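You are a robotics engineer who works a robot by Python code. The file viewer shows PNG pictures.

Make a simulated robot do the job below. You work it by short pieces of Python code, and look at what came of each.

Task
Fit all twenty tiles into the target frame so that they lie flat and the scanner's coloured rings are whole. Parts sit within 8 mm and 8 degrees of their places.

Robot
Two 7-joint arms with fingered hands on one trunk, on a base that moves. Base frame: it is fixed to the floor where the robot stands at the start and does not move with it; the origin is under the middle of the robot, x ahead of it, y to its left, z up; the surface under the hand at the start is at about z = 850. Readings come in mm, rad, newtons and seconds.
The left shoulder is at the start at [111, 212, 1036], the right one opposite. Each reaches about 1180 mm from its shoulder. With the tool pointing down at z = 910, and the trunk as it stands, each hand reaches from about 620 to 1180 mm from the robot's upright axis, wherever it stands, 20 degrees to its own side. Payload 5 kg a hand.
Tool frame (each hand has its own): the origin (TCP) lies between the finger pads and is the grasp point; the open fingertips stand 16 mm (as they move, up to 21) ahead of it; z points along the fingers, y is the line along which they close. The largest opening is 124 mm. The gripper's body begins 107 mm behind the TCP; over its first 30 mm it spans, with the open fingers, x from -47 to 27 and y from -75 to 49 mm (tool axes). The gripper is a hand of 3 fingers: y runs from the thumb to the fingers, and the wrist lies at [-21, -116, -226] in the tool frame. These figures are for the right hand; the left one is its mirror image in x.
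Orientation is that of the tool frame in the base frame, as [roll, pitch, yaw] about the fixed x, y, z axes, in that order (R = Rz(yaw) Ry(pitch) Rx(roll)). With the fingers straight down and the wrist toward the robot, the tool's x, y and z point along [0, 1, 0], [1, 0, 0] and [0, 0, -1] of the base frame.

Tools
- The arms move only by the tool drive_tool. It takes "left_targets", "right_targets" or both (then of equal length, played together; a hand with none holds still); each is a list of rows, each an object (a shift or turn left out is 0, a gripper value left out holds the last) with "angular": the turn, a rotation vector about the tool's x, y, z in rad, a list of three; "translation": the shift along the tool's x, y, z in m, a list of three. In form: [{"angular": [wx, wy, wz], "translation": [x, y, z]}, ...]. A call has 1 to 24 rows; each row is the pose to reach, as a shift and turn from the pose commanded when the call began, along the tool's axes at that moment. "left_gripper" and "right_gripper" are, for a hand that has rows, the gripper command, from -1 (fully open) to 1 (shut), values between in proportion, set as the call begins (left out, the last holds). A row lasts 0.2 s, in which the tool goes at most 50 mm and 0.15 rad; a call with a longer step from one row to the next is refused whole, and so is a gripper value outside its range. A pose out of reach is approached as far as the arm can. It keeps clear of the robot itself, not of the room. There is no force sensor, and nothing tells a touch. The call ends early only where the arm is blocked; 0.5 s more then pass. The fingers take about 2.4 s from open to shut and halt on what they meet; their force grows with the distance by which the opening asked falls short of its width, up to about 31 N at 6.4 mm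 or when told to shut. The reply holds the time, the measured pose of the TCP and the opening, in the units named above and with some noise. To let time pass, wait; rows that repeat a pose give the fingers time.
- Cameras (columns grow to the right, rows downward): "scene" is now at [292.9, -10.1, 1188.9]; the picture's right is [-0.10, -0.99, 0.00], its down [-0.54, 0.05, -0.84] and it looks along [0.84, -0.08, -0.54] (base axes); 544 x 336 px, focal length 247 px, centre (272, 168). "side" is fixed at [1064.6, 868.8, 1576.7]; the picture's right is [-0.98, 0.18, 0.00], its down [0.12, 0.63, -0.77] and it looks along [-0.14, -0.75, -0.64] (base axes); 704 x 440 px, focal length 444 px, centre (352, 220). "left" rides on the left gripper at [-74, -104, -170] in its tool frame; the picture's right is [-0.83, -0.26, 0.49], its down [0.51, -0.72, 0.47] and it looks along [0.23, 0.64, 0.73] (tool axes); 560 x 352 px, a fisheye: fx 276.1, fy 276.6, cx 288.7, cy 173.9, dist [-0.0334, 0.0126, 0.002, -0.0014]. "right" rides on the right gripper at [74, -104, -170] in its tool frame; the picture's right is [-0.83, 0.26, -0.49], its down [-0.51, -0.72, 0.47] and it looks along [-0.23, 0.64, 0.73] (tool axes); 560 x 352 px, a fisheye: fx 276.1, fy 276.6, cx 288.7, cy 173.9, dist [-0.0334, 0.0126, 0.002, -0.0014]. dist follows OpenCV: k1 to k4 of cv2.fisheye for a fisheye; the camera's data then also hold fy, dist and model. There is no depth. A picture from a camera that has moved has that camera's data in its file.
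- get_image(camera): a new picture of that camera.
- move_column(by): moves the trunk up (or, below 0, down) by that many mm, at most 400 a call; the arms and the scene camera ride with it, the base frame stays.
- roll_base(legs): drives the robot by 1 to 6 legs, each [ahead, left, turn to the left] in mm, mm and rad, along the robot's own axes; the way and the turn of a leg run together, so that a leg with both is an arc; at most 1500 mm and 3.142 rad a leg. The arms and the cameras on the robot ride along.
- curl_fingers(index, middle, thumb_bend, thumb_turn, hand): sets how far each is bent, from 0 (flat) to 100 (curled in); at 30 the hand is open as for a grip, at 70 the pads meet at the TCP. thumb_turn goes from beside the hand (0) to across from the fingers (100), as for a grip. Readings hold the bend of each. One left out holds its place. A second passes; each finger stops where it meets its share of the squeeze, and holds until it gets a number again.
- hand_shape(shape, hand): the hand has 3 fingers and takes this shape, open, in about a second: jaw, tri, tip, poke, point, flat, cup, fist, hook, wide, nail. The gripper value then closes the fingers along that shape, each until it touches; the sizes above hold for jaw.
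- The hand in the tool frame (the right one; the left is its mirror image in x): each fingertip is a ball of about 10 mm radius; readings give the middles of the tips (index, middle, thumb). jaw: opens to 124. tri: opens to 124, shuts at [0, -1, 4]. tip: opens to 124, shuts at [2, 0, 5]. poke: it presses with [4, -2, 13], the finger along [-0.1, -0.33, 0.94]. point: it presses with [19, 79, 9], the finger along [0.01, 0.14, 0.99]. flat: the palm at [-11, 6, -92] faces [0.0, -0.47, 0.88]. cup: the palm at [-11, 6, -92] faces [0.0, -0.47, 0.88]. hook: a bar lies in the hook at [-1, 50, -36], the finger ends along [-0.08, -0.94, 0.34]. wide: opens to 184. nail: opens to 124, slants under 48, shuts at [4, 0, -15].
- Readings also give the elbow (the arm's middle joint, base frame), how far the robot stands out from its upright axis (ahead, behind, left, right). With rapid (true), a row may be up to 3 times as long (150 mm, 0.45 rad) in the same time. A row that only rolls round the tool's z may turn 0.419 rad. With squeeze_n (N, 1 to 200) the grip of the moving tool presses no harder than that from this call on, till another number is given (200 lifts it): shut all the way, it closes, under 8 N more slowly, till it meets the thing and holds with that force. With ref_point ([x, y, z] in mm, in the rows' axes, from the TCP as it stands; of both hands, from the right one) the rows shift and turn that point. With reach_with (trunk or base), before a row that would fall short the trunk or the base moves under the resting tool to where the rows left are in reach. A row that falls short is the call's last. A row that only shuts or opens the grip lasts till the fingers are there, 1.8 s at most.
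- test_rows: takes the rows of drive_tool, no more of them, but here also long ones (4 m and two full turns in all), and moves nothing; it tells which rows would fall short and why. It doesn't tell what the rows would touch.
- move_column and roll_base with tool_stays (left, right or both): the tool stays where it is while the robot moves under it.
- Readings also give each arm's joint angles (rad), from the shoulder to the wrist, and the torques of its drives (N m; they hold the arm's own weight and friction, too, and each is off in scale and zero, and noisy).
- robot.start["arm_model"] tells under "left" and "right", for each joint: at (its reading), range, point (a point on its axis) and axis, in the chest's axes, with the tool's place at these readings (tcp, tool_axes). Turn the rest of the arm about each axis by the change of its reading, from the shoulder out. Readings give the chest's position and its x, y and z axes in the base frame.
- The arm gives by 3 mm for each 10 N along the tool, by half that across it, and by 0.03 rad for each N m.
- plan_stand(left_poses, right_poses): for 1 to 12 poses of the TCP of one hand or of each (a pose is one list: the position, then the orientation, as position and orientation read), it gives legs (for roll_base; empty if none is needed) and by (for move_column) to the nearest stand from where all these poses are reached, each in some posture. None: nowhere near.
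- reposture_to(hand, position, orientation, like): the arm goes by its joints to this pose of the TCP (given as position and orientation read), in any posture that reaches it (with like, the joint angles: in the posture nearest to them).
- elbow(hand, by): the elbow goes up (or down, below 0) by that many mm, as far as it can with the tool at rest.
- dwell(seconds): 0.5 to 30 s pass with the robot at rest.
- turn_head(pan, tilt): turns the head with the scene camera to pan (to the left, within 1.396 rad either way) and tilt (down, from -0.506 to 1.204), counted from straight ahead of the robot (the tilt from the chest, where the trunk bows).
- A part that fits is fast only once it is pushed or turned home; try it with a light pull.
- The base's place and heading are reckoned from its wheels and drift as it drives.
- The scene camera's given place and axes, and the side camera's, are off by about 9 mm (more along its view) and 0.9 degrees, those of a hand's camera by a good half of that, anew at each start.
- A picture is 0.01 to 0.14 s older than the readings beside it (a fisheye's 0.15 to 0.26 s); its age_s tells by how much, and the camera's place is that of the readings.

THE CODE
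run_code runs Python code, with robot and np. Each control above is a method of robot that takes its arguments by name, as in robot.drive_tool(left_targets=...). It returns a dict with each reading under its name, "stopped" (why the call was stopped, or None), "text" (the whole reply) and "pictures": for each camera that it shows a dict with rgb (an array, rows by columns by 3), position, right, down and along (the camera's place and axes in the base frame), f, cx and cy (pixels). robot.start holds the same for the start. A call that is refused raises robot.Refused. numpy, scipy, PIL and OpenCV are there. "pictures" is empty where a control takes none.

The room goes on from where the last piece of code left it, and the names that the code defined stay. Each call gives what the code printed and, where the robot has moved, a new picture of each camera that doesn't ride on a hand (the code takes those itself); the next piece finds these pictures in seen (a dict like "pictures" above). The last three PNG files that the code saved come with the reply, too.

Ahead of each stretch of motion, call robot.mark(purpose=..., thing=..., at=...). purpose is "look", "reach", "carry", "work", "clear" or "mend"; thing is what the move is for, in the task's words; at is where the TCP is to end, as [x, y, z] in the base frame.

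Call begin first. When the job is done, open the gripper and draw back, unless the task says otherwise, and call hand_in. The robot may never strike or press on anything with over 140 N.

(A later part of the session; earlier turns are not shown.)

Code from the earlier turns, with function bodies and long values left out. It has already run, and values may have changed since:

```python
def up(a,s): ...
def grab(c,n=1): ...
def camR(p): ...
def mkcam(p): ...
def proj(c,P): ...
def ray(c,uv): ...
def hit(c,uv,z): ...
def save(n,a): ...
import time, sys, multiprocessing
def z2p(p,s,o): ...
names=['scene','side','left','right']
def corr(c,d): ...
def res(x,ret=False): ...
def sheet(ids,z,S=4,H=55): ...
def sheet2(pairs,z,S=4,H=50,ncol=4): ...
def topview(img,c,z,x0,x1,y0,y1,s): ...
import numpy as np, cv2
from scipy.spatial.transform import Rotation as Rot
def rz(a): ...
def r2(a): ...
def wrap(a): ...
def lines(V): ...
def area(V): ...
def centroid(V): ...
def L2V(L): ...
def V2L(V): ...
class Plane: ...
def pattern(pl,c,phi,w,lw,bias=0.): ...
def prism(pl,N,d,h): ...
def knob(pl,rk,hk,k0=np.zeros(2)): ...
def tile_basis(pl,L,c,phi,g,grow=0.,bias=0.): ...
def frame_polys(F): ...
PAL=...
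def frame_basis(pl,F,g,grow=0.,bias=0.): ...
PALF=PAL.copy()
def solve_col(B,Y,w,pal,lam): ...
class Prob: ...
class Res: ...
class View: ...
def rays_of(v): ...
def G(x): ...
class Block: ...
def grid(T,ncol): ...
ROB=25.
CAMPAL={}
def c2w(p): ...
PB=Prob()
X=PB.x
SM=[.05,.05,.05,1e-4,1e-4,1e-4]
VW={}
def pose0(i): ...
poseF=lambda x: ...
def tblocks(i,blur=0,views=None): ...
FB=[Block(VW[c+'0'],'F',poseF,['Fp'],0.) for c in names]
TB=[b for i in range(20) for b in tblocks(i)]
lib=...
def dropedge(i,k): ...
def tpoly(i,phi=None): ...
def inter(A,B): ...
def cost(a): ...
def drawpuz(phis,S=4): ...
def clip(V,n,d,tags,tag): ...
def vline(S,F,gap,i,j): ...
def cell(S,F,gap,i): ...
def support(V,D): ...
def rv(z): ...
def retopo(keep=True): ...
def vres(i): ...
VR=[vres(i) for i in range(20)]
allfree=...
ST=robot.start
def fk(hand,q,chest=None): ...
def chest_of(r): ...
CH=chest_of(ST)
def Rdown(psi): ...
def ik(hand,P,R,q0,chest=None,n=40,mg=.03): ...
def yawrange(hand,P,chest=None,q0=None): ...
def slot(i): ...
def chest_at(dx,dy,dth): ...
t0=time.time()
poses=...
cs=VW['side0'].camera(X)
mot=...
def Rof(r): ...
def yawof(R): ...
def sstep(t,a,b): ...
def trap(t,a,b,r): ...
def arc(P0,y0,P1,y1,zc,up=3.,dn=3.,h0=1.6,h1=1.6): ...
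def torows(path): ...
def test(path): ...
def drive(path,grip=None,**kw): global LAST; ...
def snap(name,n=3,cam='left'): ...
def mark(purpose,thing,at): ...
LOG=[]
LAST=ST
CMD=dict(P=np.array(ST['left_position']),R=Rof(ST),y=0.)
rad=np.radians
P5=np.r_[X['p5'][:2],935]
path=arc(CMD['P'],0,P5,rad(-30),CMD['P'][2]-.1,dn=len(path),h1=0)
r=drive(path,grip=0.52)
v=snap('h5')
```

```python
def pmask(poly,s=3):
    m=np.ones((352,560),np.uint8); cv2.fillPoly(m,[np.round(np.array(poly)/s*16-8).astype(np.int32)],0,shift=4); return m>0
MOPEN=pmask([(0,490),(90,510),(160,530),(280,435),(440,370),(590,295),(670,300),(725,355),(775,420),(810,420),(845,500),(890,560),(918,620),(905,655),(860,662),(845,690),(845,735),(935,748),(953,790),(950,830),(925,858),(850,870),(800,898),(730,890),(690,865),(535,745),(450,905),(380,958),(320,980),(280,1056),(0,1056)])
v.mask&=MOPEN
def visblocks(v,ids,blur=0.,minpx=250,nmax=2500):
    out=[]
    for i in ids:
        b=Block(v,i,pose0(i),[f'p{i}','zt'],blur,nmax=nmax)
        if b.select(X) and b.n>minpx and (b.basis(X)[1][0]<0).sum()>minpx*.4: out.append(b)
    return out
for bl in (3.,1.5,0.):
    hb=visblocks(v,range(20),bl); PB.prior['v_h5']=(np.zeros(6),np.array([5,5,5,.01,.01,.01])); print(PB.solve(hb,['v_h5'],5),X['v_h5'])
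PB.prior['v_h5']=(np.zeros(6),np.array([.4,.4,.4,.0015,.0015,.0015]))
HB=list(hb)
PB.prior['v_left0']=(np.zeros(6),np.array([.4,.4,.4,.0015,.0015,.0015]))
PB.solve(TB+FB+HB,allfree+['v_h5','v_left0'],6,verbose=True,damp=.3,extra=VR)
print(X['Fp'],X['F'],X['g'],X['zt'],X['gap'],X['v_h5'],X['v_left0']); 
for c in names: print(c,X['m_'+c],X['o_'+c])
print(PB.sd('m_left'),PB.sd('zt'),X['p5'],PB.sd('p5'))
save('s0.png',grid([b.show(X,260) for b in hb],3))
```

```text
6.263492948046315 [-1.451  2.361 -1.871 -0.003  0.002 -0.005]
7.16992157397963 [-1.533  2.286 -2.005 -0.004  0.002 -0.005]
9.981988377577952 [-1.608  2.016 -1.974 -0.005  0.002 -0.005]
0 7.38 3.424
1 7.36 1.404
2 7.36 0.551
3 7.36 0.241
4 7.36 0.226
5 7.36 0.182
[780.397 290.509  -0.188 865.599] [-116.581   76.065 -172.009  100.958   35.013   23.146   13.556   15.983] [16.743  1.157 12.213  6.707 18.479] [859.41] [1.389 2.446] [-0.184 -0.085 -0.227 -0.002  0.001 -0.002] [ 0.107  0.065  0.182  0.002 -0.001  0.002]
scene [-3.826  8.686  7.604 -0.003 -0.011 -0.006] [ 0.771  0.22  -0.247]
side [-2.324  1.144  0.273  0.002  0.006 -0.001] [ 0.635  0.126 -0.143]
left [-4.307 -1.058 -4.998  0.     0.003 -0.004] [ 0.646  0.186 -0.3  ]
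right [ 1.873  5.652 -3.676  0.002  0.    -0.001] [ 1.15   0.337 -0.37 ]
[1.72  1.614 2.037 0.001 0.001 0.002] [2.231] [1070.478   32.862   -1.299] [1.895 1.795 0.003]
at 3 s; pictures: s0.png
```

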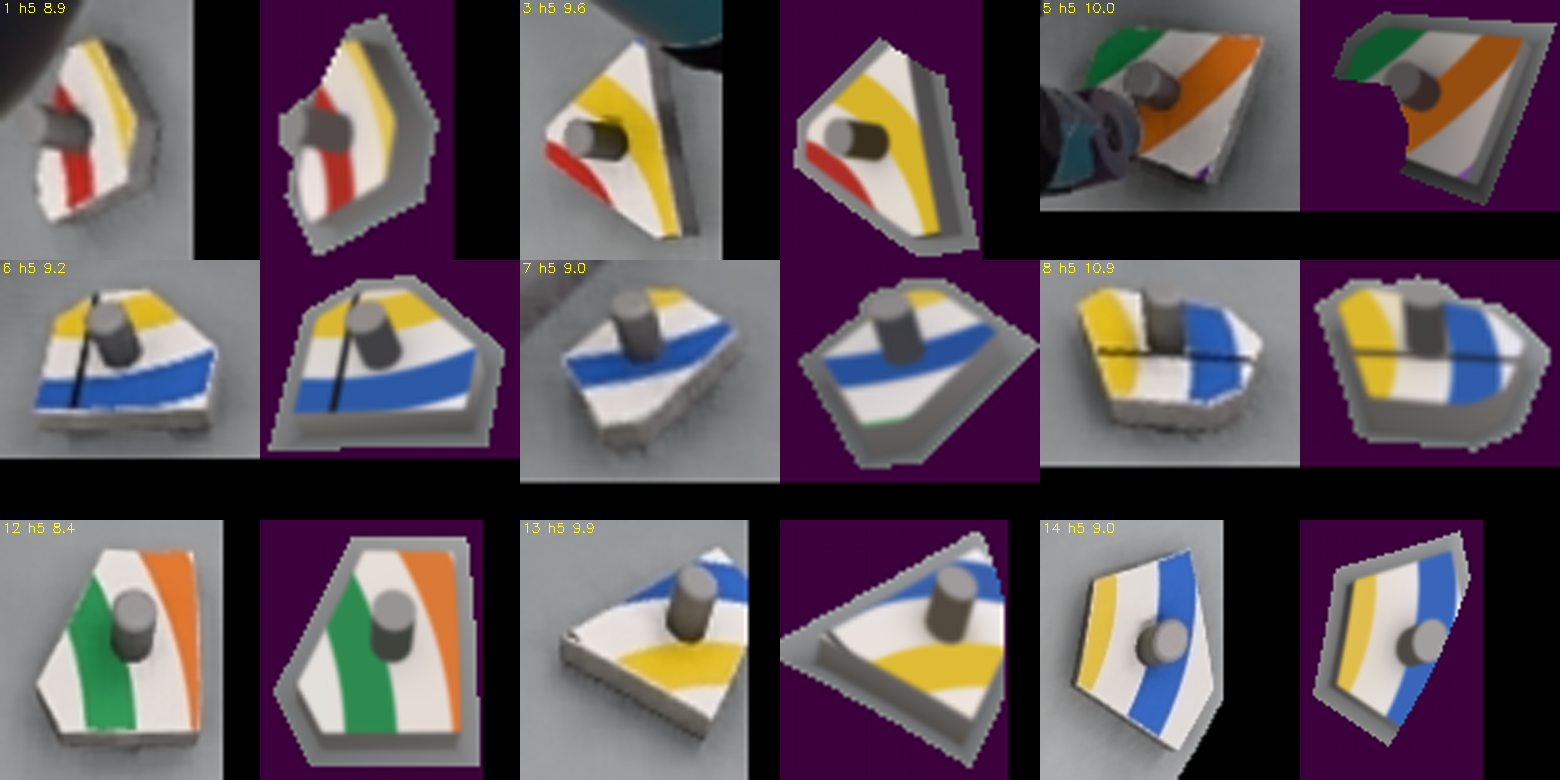

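```python
for k in range(3):
    p=robot.get_image(camera='left')['pictures']['left']; print(p['position'],p['along'],p['age_s'],np.abs(p['rgb']-v.raw).mean())
print(v.c['t'], Rof(LAST).T@(v.c['t']-LAST['left_position']), Rof(ST).T@(VW['left0'].c['t']-ST['left_position']))
print(Rof(LAST).T@v.c['R'],'\n',Rof(ST).T@VW['left0'].c['R'])
def overlay(v,items,box,S=8,frame=False):
    x0,y0,x1,y1=box; im=np.clip(up(v.raw[y0:y1,x0:x1],S),0,255).astype(np.uint8).copy(); c=v.camera(X); g=G(X)
    def pl(P,col,closed=True):
        if closed: P=np.r_[P,P[:1]]
        P=np.concatenate([P[k]+(P[k+1]-P[k])*np.linspace(0,1,12)[:,None] for k in range(len(P)-1)])
        q=(proj(c,P)-[x0,y0]+.5)*S-.5; cv2.polylines(im,[np.round(q*16).astype(np.int32)],False,col,1,cv2.LINE_AA,shift=4)
    for i,(R,t),*o in items:
        V=L2V(X[f'L{i}']); a=np.linspace(0,6.283,24); K=np.c_[np.cos(a),np.sin(a)]*g['rk']
        if o: pl(np.c_[V,0*V[:,0]]@R.T+t,o[0]); continue
        pl(np.c_[V,0*V[:,0]]@R.T+t,(255,0,255)); pl(np.c_[V,0*V[:,0]-g['th']]@R.T+t,(0,255,255)); pl(np.c_[K,0*a+g['hk']]@R.T+t,(255,0,255))
    if frame:
        R,t=poseF(X); V=frame_polys(X['F']); pl(np.c_[V,0*V[:,0]]@R.T+t,(255,0,255)); pl(np.c_[V,0*V[:,0]-X['F'][6]]@R.T+t,(0,255,255))
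    return im
save('s0.png',overlay(v,[(i,pose0(i)(X)) for i in (6,7,8,12,13)],(335,20,560,210),7))
print(v.raw[188:203,460].round())
```

```text
[ 944.    21.2 1103.9] [ 0.667 -0.12  -0.735] 0.218 9.794589
[ 944.    21.2 1103.9] [ 0.667 -0.12  -0.735] 0.218 3.7154076
[ 944.    21.2 1103.9] [ 0.667 -0.12  -0.735] 0.218 2.0413296
[ 944.    21.2 1103.9] [ -73.613 -104.095 -169.777] [ -73.41  -104.546 -169.24 ]
[[-0.829  0.509  0.231]
 [-0.264 -0.721  0.641]
 [ 0.492  0.471  0.732]] 
 [[-0.83   0.507  0.231]
 [-0.262 -0.722  0.64 ]
 [ 0.492  0.471  0.732]]
[[ 49. 153.  87.]
 [ 48. 153.  86.]
 [ 48. 154.  87.]
 [ 51. 153.  88.]
 [ 63. 149.  91.]
 [115. 170. 129.]
 [152. 176. 153.]
 [122. 126. 116.]
 [103. 100.  96.]
 [105. 102.  98.]
 [ 99.  97.  95.]
 [ 88.  87.  87.]
 [ 96.  97.  98.]
 [105. 106. 107.]
 [108. 109. 110.]]
at 3 s; pictures: s0.png
```

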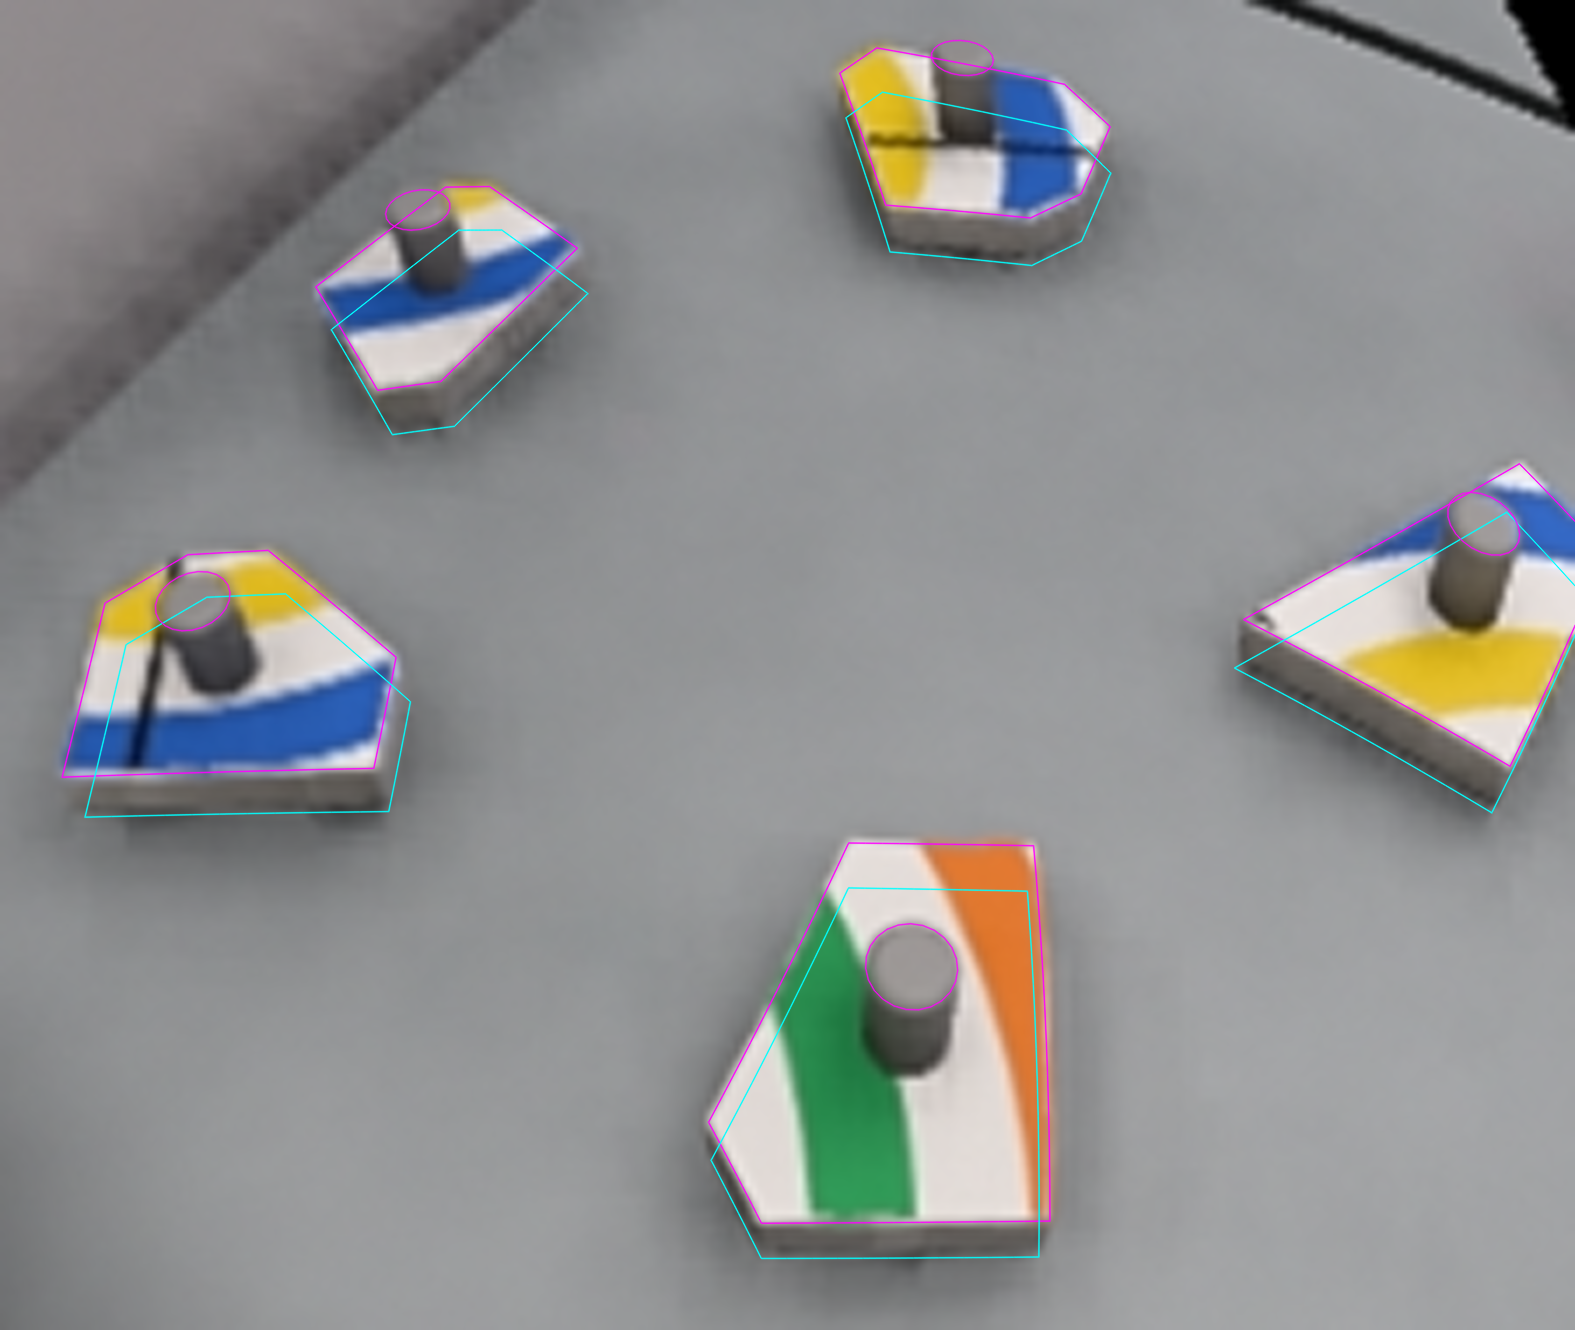

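```python
def img_(s,b):
    key=(b,GAM[0])
    if key not in s.cache:
        a=(255*(np.maximum(s.raw,0)/255)**GAM[0]).astype(np.float32); sg=np.hypot(b,s.pre); s.cache[key]=cv2.GaussianBlur(a,(0,0),sg) if sg>0 else a
    return s.cache[key]
View.img=img_
def fitcol_(s,x):
    s.Y=s.v.img(s.blur)[s.iy,s.ix].astype(float); B,aux=s.basis(x); s.aux=aux
    pal=(PALF if s.kind=='F' else PAL).copy(); pal[:9]=CAMPAL.get(s.v.cam,PAL)[:9]; pal=255*(np.clip(pal,0,255)/255)**GAM[0]
    lam=np.r_[[3.]*8,8.,.02,.3,.3,.3,[.5]*(B.shape[1]-13)]; w=np.ones(len(B))
    k=np.nonzero(B[:,0]>.7)[0]; gain=np.median(s.Y[k].mean(1))/pal[0].mean() if len(k)>10 else 1.; gain=np.clip(gain,.15,1.3)
    pal=pal*gain; s.gain=gain
    for k in range(3):
        C,H=solve_col(B,s.Y,w,pal,lam); e=((B@C-s.Y)**2).mean(1); w=1/(1+e/(ROB*gain)**2)
    s.C,s.Hc,s.w,s.B=C,H,w,B; s.rms=np.sqrt((w*e).sum()/w.sum())
Block.fitcol=fitcol_
GAM=[1.]
LB=[b for b in TB+FB if b.v.cam=='left']+HB
keep={k:X[k].copy() for k in X}
for gm in (1.,1.5,2.2):
    GAM[0]=gm
    for k in keep: X[k][:]=keep[k]
    r=PB.solve(LB,['o_left','g','gap']+[f'L{i}' for i in range(20)],5,extra=VR); print(gm,r,X['o_left'],X['g'],X['gap'])
```

```text
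1.0 5.291261103691656 [ 0.645  0.137 -0.3  ] [16.743  1.182 12.666  6.8   18.411] [1.21  2.399]
1.5 5.428346986896376 [ 0.609  0.018 -0.165] [16.743  1.391 12.872  6.892 18.541] [0.957 2.238]
2.2 5.250305061990059 [ 0.567 -0.075 -0.019] [16.744  1.655 13.21   7.003 18.674] [0.852 2.168]
at 3 s; pictures: none, as the robot has not moved
```

```python
lib=lib.replace("M[:,0]*t*x[:,0],M[:,0]*t*x[:,1]],(e.max(1),db,sil,ks,rk)","M[:,0]*t*x[:,0],M[:,0]*t*x[:,1],bg*np.exp(-db/2.5),(1-M[:,0])*t*x[:,0],(1-M[:,0])*t*x[:,1]],(e.max(1),db,sil,ks,rk)")
open('lib.py','w').write(lib); ns={}; exec(lib,ns); tile_basis=ns['tile_basis']
PB.prior['o_left']=(np.array([.6,0,0]),np.array([.3,.03,.05]))
for c in ['scene','side','right']: PB.prior['o_'+c]=(np.array([.8,0,0]),np.array([.3,.3,.3]))
t0=time.time()
PB.solve(TB+FB+HB,allfree+['v_h5','v_left0'],8,verbose=True,damp=.3,extra=VR)
def report():
    print('Fp',X['Fp'],'F',X['F'],'\ng',X['g'],'zt',X['zt'],'gap',X['gap'])
    for c in names: print(c,X['m_'+c],X['o_'+c])
report(); print(X['v_h5'],X['v_left0'],PB.sd('gap'),X['p5'],time.time()-t0)
print(np.array([centroid(L2V(X[f'L{i}'])) for i in range(20)]).T)
```

```text
0 7.42 1.534
1 7.22 0.576
2 7.2 0.228
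3 7.2 0.047
4 7.2 0.104
5 7.19 0.093
6 7.19 0.049
7 7.19 0.098
Fp [780.692 290.687  -0.188 865.741] F [-116.963   76.627 -172.543  101.607   35.737   22.406   15.995   17.5  ] 
g [16.756  1.468 12.885  6.893 18.81 ] zt [859.385] gap [1.23  2.709]
scene [-4.093  8.485  7.602 -0.003 -0.011 -0.005] [ 0.696  0.197 -0.157]
side [-3.539  0.762 -0.282  0.001  0.007 -0.001] [ 0.612  0.179 -0.119]
left [-4.484 -1.153 -4.981  0.     0.004 -0.003] [ 0.565  0.072 -0.013]
right [ 1.579  5.931 -3.379  0.003  0.    -0.001] [ 1.052  0.096 -0.017]
[-0.218 -0.069 -0.222 -0.002  0.002 -0.002] [ 0.139  0.048  0.176  0.002 -0.001  0.002] [0.076 0.079] [1070.485   32.831   -1.304] 63.91530156135559
[[-0.859 -0.209 -0.537 -0.14   0.086 -0.009 -0.204  0.303  0.167 -0.077  0.075  0.166 -0.273 -0.227 -0.005 -0.144  0.728  0.26   0.133 -0.295]
 [ 0.261  0.656 -0.029 -0.25   0.07   0.464 -0.281 -0.094 -0.149 -0.214 -0.393 -0.193 -0.083 -0.151  0.259 -1.377  0.082 -0.107 -0.685 -0.524]]
at 3 s; pictures: none, as the robot has not moved
```

```python
def tips_overlay(v,box,S=8,items=()):
    im=overlay(v,items,box,S); c=v.camera(X); R=Rof(v.read); P=np.array(v.read['left_position'])
    for t in v.read['left_fingertips']:
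        W=P+R@t; d=W-c['t']; d/=np.linalg.norm(d); e1=np.cross(d,[0,0,1.]); e1/=np.linalg.norm(e1); e2=np.cross(d,e1); a=np.linspace(0,6.283,40)
        q=(proj(c,W+10*(np.cos(a)[:,None]*e1+np.sin(a)[:,None]*e2))-box[:2]+.5)*S-.5; cv2.polylines(im,[np.round(q*16).astype(np.int32)],False,(255,255,0),1,cv2.LINE_AA,shift=4)
    return im
save('s0.png',tips_overlay(v,(240,170,370,300),9,[(5,pose0(5)(X))]))
KT=np.array([4.3,1.3,0])
y=CMD['y']; Pg=np.r_[X['p5'][:2],880.5]-Rdown(y)@KT-np.array([.5,-.7,0])
print(Pg)
```

```text
[1066.71    30.457  880.5  ]
at 3 s; pictures: s0.png
```

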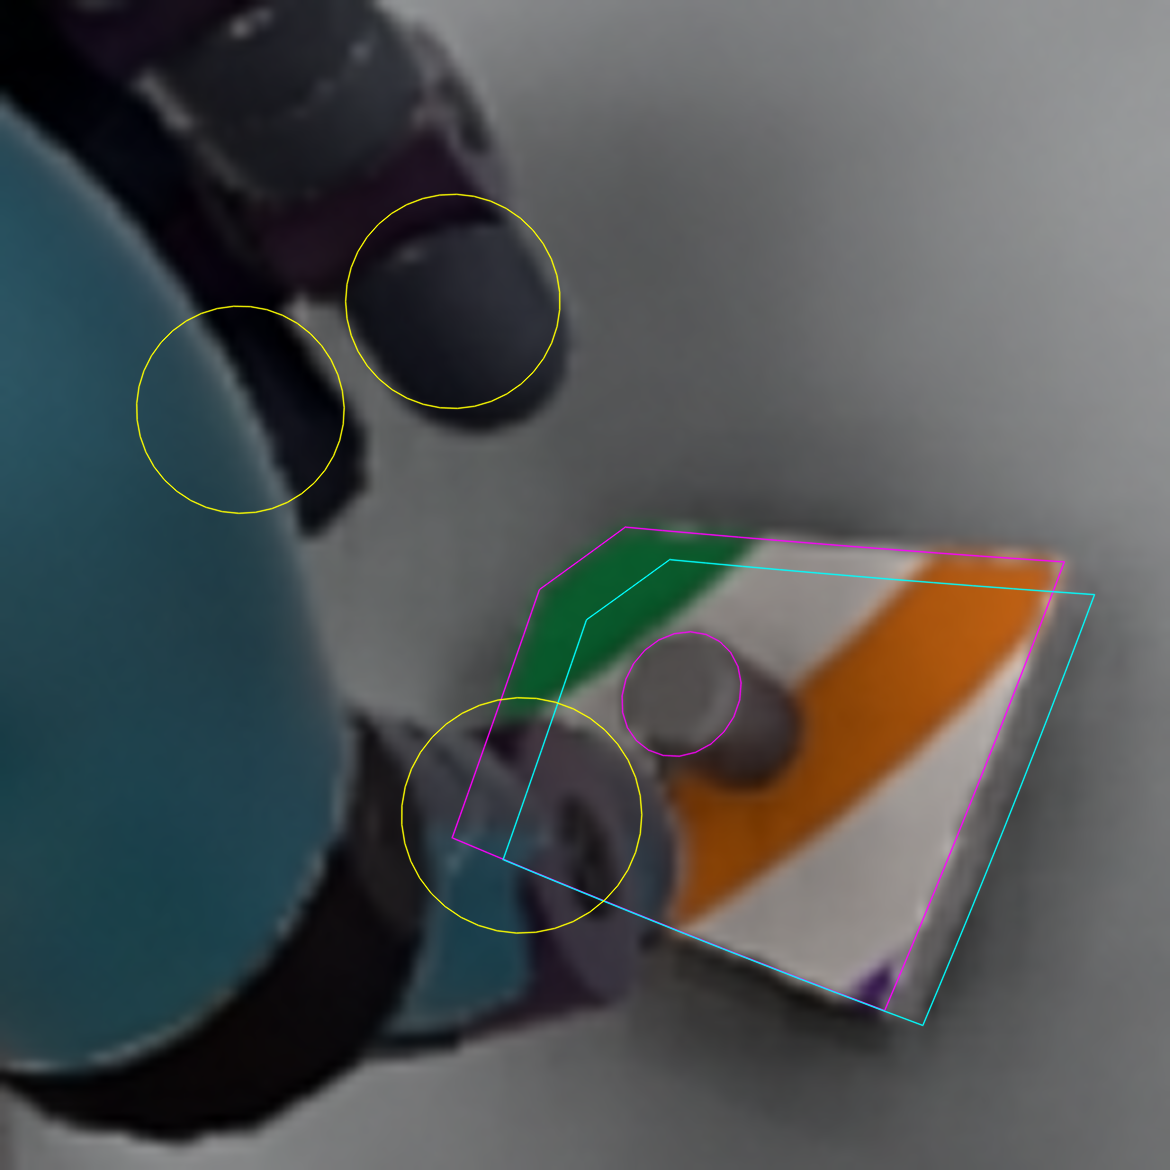

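```python
def line(P1,y1=None,n=3,lead=1.):
    P0=CMD['P']; y0=CMD['y']; y1=y0 if y1 is None else y1; t=np.arange(1,n+1.); P1=np.array(P1,float)
    h=sstep(t,0,n*lead); P=P0+(P1-P0)*h[:,None]; P[:,2]=P0[2]+(P1[2]-P0[2])*sstep(t,0,n)
    return list(zip(P,y0+(y1-y0)*h))
Pg[2]=881.5
mark('reach','knob of tile 5',Pg)
r=drive(line(Pg,n=4,lead=.6))
v=snap('g5'); print(r['left_fingertips'],r['left_joint torques'])
sd=grab('side',2); sc=grab('scene',2)
save('s0.png',tips_overlay(v,(220,150,370,300),7,[(5,pose0(5)(X))]))
save('s1.png',np.hstack([up(sd['rgb'][170:260,240:330],8),up(sc['rgb'][70:160,195:285],8)]))
```

```text
t=4.5 rows=4 at [1066.7   30.5  881.5] yaw -30.0 err [ 0.7 -0.9  0.1] [-0.002  0.005  0.002] open 28.2
[[-7.6, 24.1, 5.1], [16.3, 25.0, 4.6], [0.7, -26.5, 3.5]] [73.52, -2.42, 8.05, 11.39, 0.35, 1.18, -0.29]
at 5 s; pictures: scene, side, s0.png, s1.png
```

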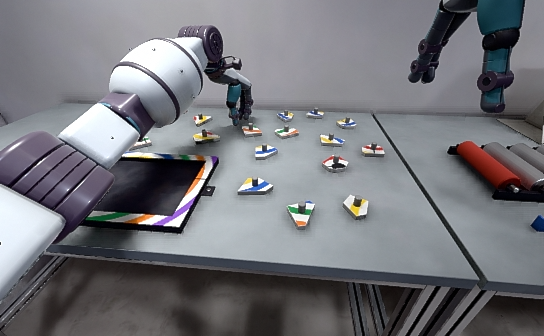

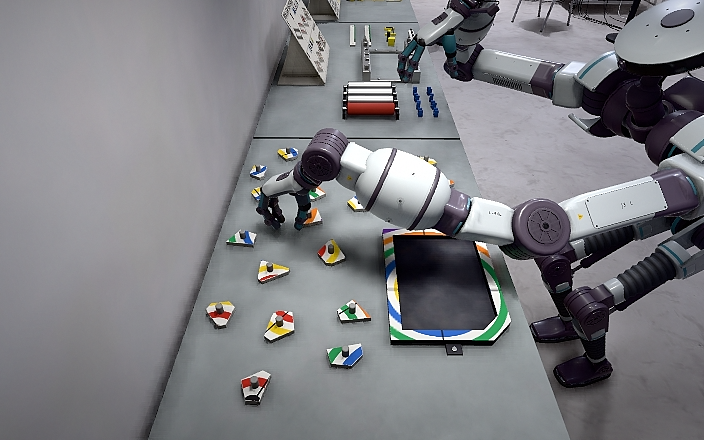

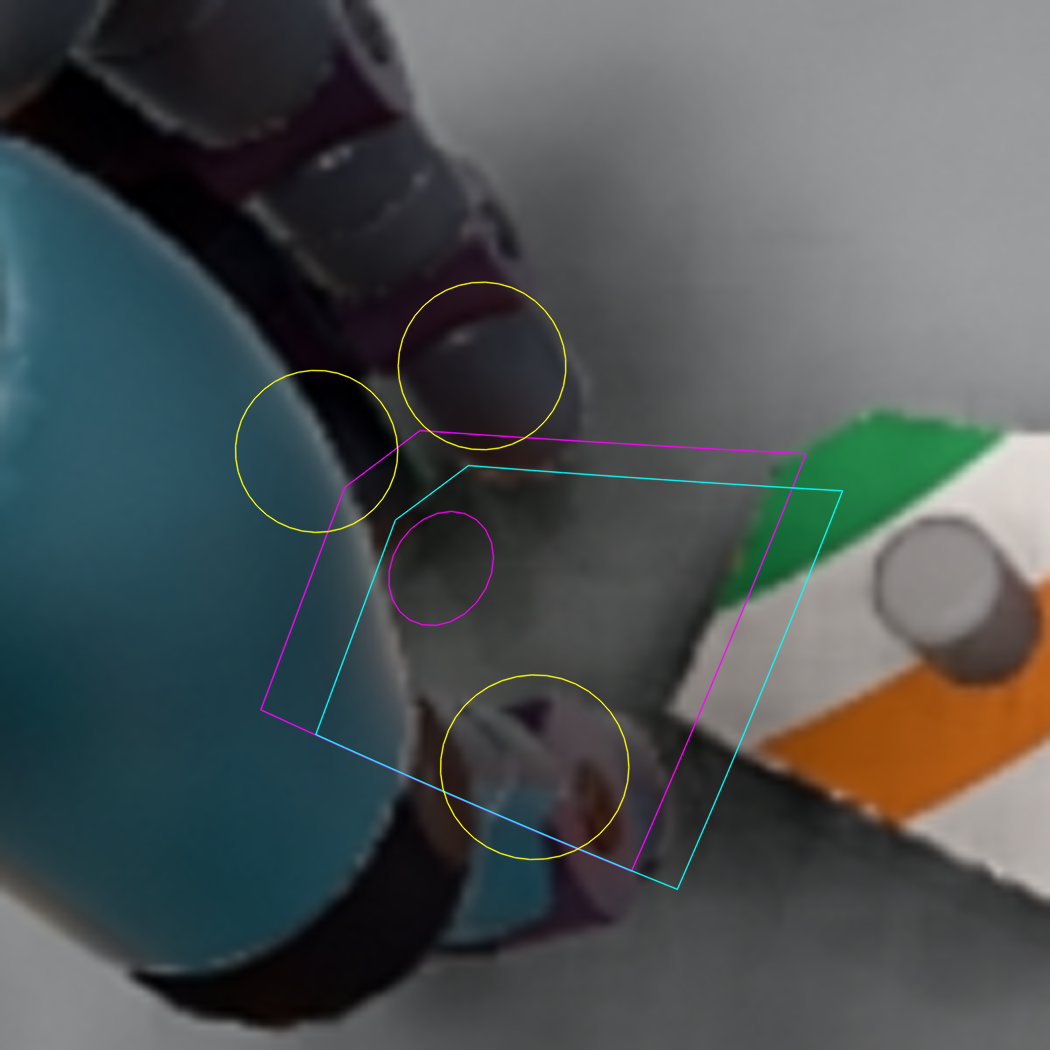

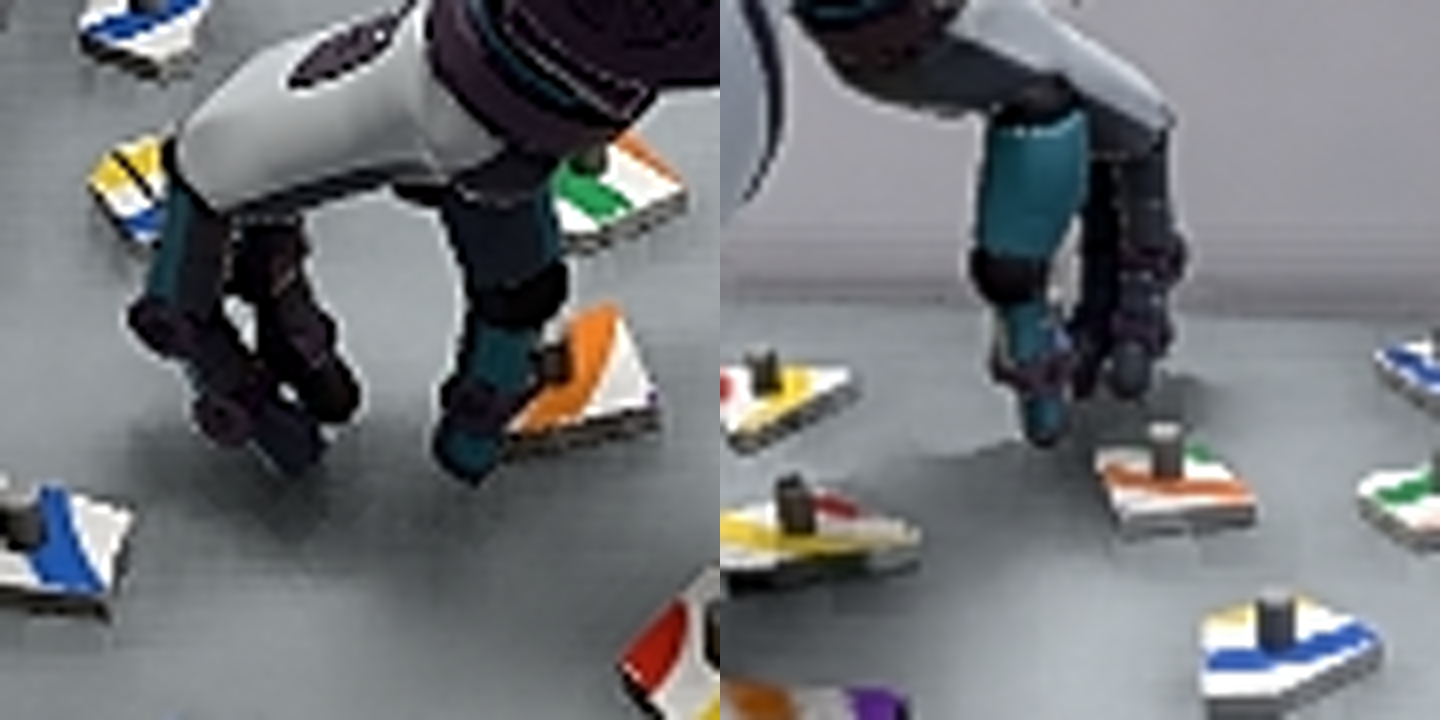

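```python
print(LAST['text'])
vs=snap('side_g5',4,'side'); vc=snap('scene_g5',4,'scene')
v.mask&=MOPEN
p5old=X['p5'].copy()
c=v.camera(X); k=hit(c,np.array([220+935/7-.5,150+580/7-.5]),X['zt'][0]+X['g'][4]); print(k)
PB.add('p5n',[k[0],k[1],p5old[2]+.15],[.05,.05,.001],[20,20,1])
pn=lambda x:(rz(x['p5n'][2]),np.r_[x['p5n'][:2],x['zt']])
hb=visblocks(v,[i for i in range(20) if i!=5]); print([b.kind for b in hb])
print(PB.solve(hb,['v_g5'],6),X['v_g5'])
for bl in (4,2,0): print(PB.solve([Block(v,5,pn,['p5n','zt'],bl)],['p5n'],6),X['p5n'],p5old)
save('s0.png',overlay(v,[(5,pn(X))]+[(b.kind,pose0(b.kind)(X)) for b in hb],(0,0,560,352),3))
save('s1.png',np.hstack([tips_overlay(vs,(250,185,330,245),11,[(5,pn(X))]),tips_overlay(vc,(210,90,290,150),11,[(5,pn(X))])]))
```

```text
clock: 4.5
left_position: [1067.4, 29.6, 881.6]
left_orientation: [-3.138, 0.004, 1.049]
left_opening: 28.2
left_shape: jaw
left_bend: [61.0, 60.0, 61.0, 100.0]
left_fingertips: [[-7.6, 24.1, 5.1], [16.3, 25.0, 4.6], [0.7, -26.5, 3.5]]
left_joint angles: [2.08, 0.169, -0.859, 0.791, 0.99, -1.265, -0.07]
left_joint torques: [73.52, -2.42, 8.05, 11.39, 0.35, 1.18, -0.29]
left_elbow: [582.5, 265.6, 982.2]
right_position: [630.1, -288.1, 1087.3]
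right_orientation: [3.141, 0.001, 1.571]
right_opening: 123.7
right_shape: jaw
right_bend: [30.0, 30.0, 30.0, 97.0]
right_fingertips: [[8.6, 70.7, 4.4], [-15.9, 72.2, 5.3], [-0.4, -71.6, 1.3]]
right_joint angles: [2.021, 0.986, -0.555, 2.155, -1.833, 1.993, -2.264]
right_joint torques: [37.29, 3.66, 7.06, -4.4, -0.75, -1.2, -0.03]
right_elbow: [388.8, -603.0, 1000.7]
left joints allow a turn about the tool's z of: [0.524, -1.396]
trunk travel left (down, up): [-225.0, 338.0]
robot x, y, heading: [-0.3, -1.8, 0.005]
stands out: [1144.0, 302.0, 361.0, 697.0]
chest position: [94.4, -1.7, 1048.0]
chest axes: [[0.7808, 0.0, -0.6248], [0.0, 1.0, 0.0], [0.6248, 0.0, 0.7808]]
head pan, tilt: [-0.101, 0.571]
[1019.718    3.596  878.195]
[3, 6, 7, 8, 12, 13, 14]
8.406470580492135 [-0.172 -1.931 -0.606  0.001 -0.001  0.003]
5.477019100229446 [1021.518    2.67    -1.422] [1070.485   32.831   -1.304]
5.563686141767428 [1021.364    2.393   -1.426] [1070.485   32.831   -1.304]
7.320466985594553 [1021.15     2.09    -1.424] [1070.485   32.831   -1.304]
at 5 s; pictures: s0.png, s1.png
```

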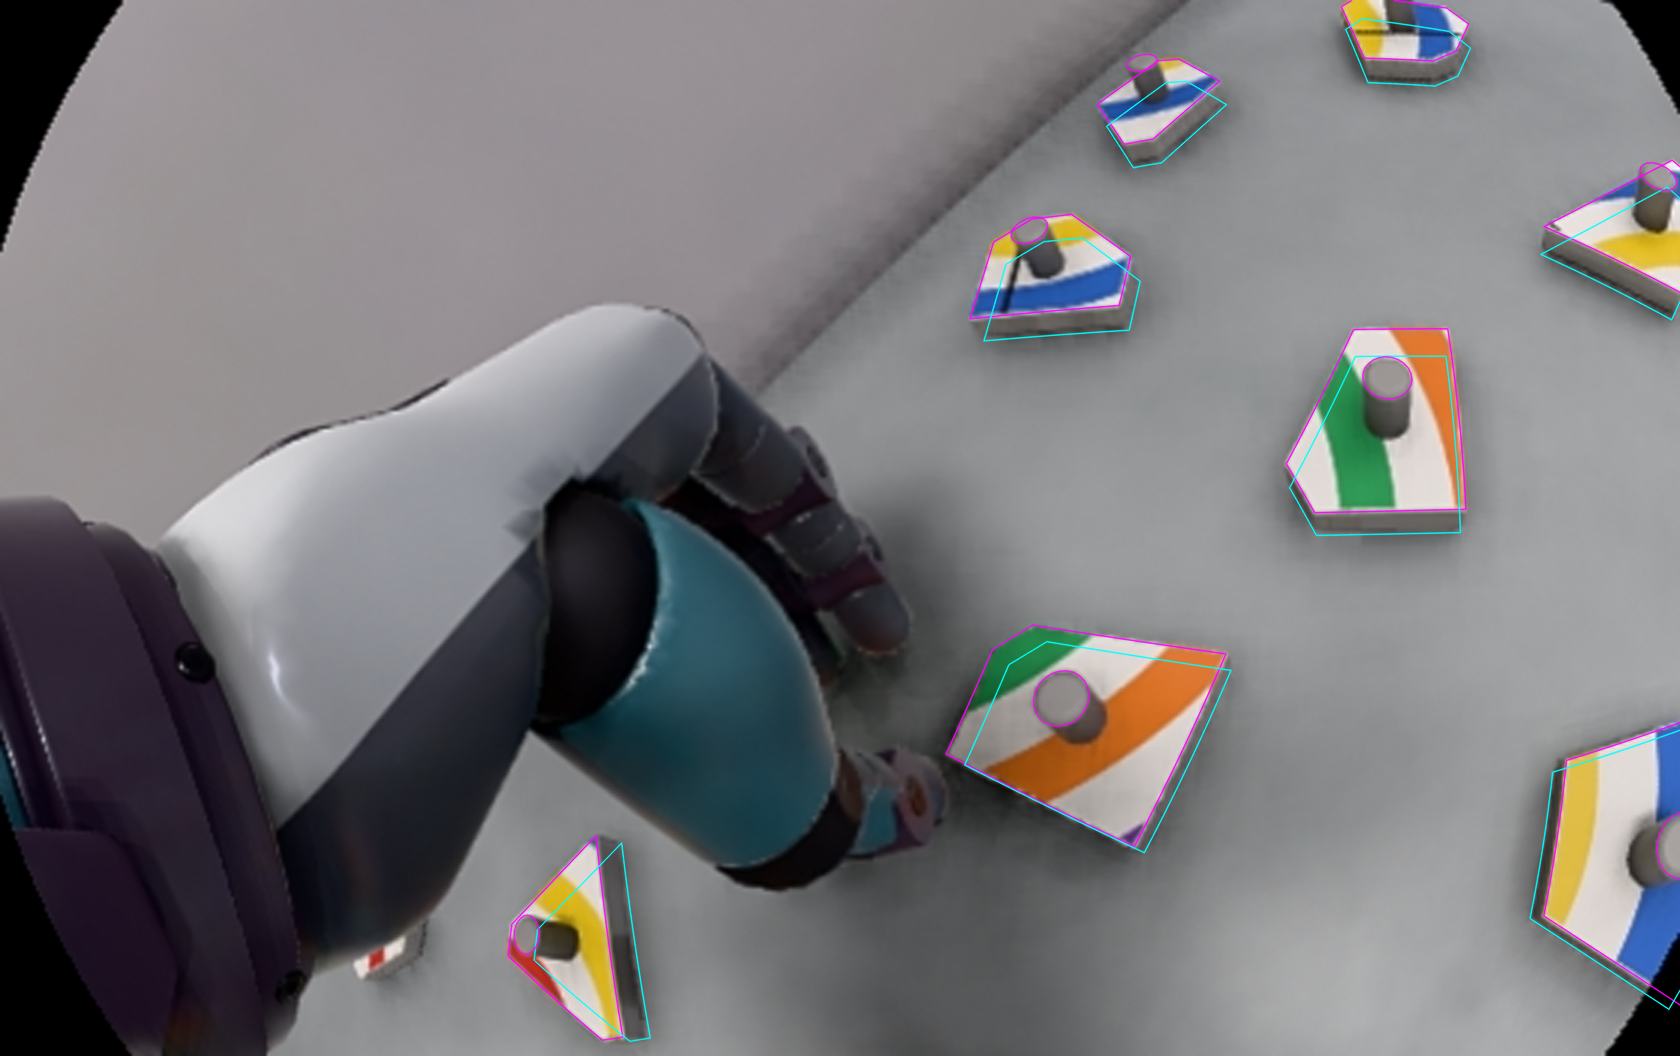

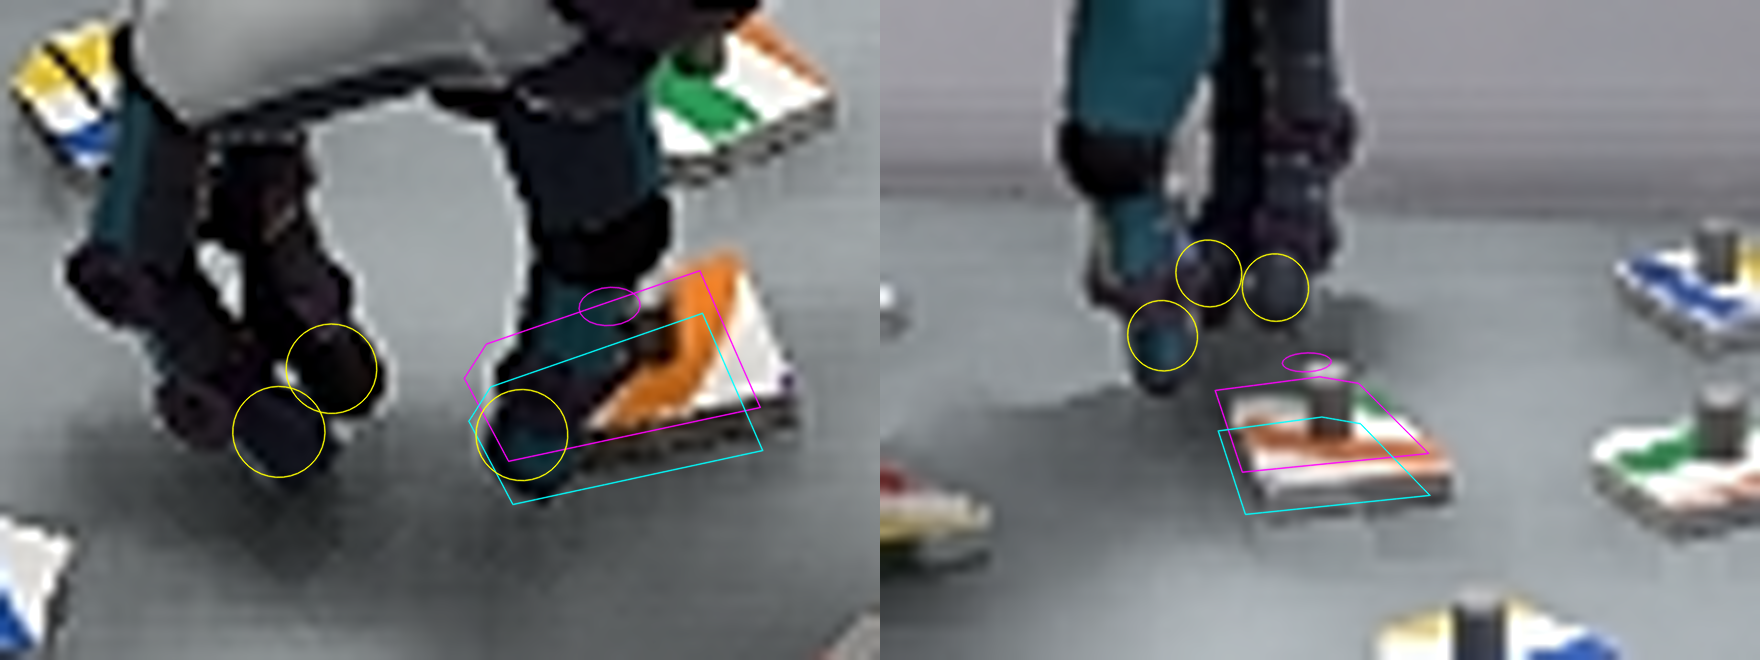

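```python
v2=snap('g5b',4); v2.mask&=MOPEN; print(v2.info['age_s'],v2.c['t'],v.c['t'],v.info['age_s'])
hb2=visblocks(v2,[i for i in range(20) if i!=5])
print(PB.solve(hb2,['v_g5b'],6),X['v_g5b'])
save('s0.png',np.vstack([overlay(v,[(5,pn(X))],(240,170,440,310),6),overlay(v2,[(5,pn(X))],(240,170,440,310),6)]))
```

```text
0.212 [ 940.2   18.1 1049.7] [ 940.2   18.1 1049.7] 0.212
8.5550675502837 [-0.173 -1.931 -0.606  0.001 -0.001  0.003]
at 5 s; pictures: s0.png
```

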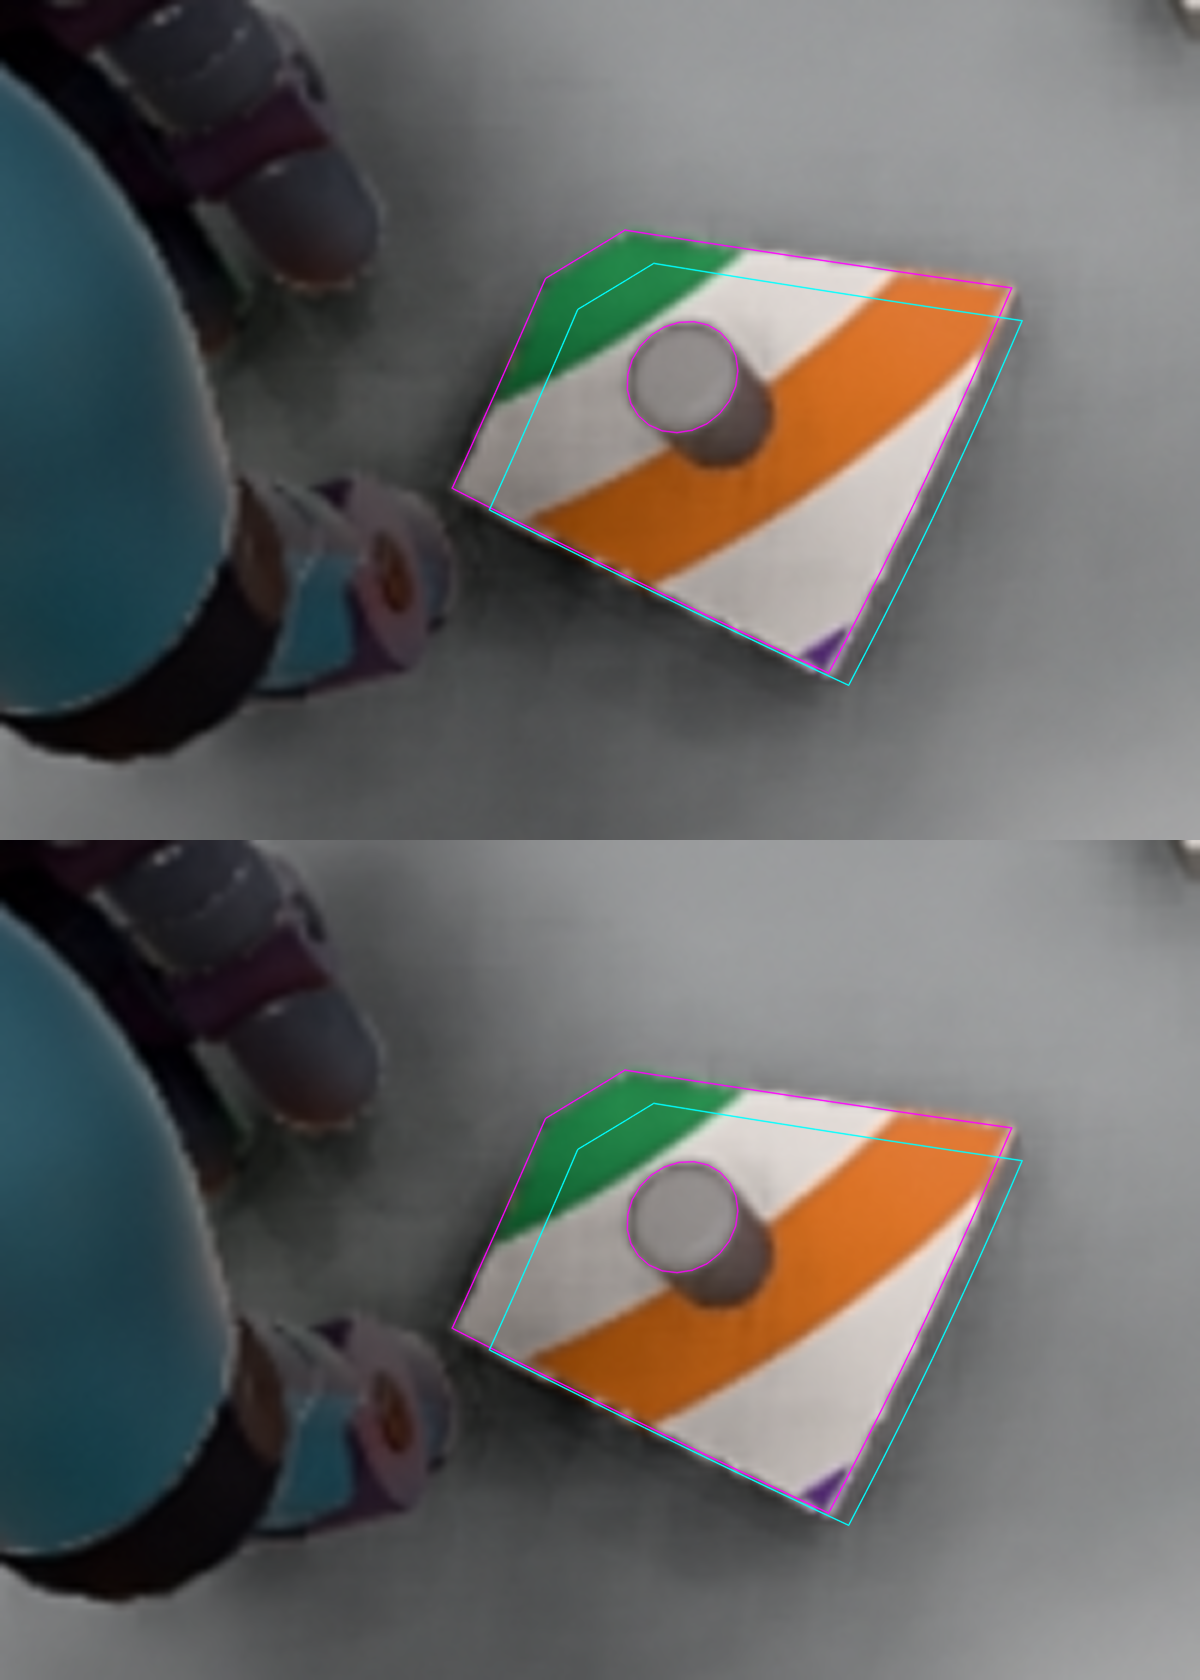

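```python
PB.add('q5',np.zeros(4),[.05,.001,.001,.05],[20,.3,.3,0])
pq=lambda x:(Rot.from_rotvec([x['q5'][1],x['q5'][2],0]).as_matrix()@rz(x['p5n'][2]),np.r_[x['p5n'][:2],x['zt']+x['q5'][0]])
print(PB.solve([Block(v2,5,pq,['p5n','q5','zt'],0)],['p5n','q5'],10),X['p5n'],X['q5'])
r=robot.dwell(seconds=0.5); LAST=r; print(r['clock'],r['left_position'],r['left_orientation'],r['left_joint torques'])
v3=snap('g5c',4); v3.mask&=MOPEN; print(v3.c['t'])
hb3=visblocks(v3,[i for i in range(20) if i!=5])
print(PB.solve(hb3,['v_g5c'],6),X['v_g5c'])
for bl in (8,4,2,0): print(PB.solve([Block(v3,5,pn,['p5n','zt'],bl)],['p5n'],6),X['p5n'])
save('s0.png',tips_overlay(v3,(240,170,440,310),6,[(5,pn(X))]))
```

```text
7.410443694978513 [1020.989    2.094   -1.426] [0.342 0.006 0.018 0.   ]
5.1 [1067.3, 29.7, 881.7] [-3.138, 0.004, 1.049] [74.68, -3.52, 8.14, 10.66, 0.49, 1.1, -0.25]
[ 940.2   18.2 1049.7]
9.476352333837868 [ 0.057 -1.732 -0.336  0.001 -0.001  0.003]
7.224252689213249 [1013.725   -2.241   -1.407]
6.63779728628777 [1012.693   -2.772   -1.412]
6.93336201897439 [1012.662   -2.924   -1.418]
9.251526064852275 [1012.541   -3.17    -1.419]
at 5 s; pictures: scene, side, s0.png
```

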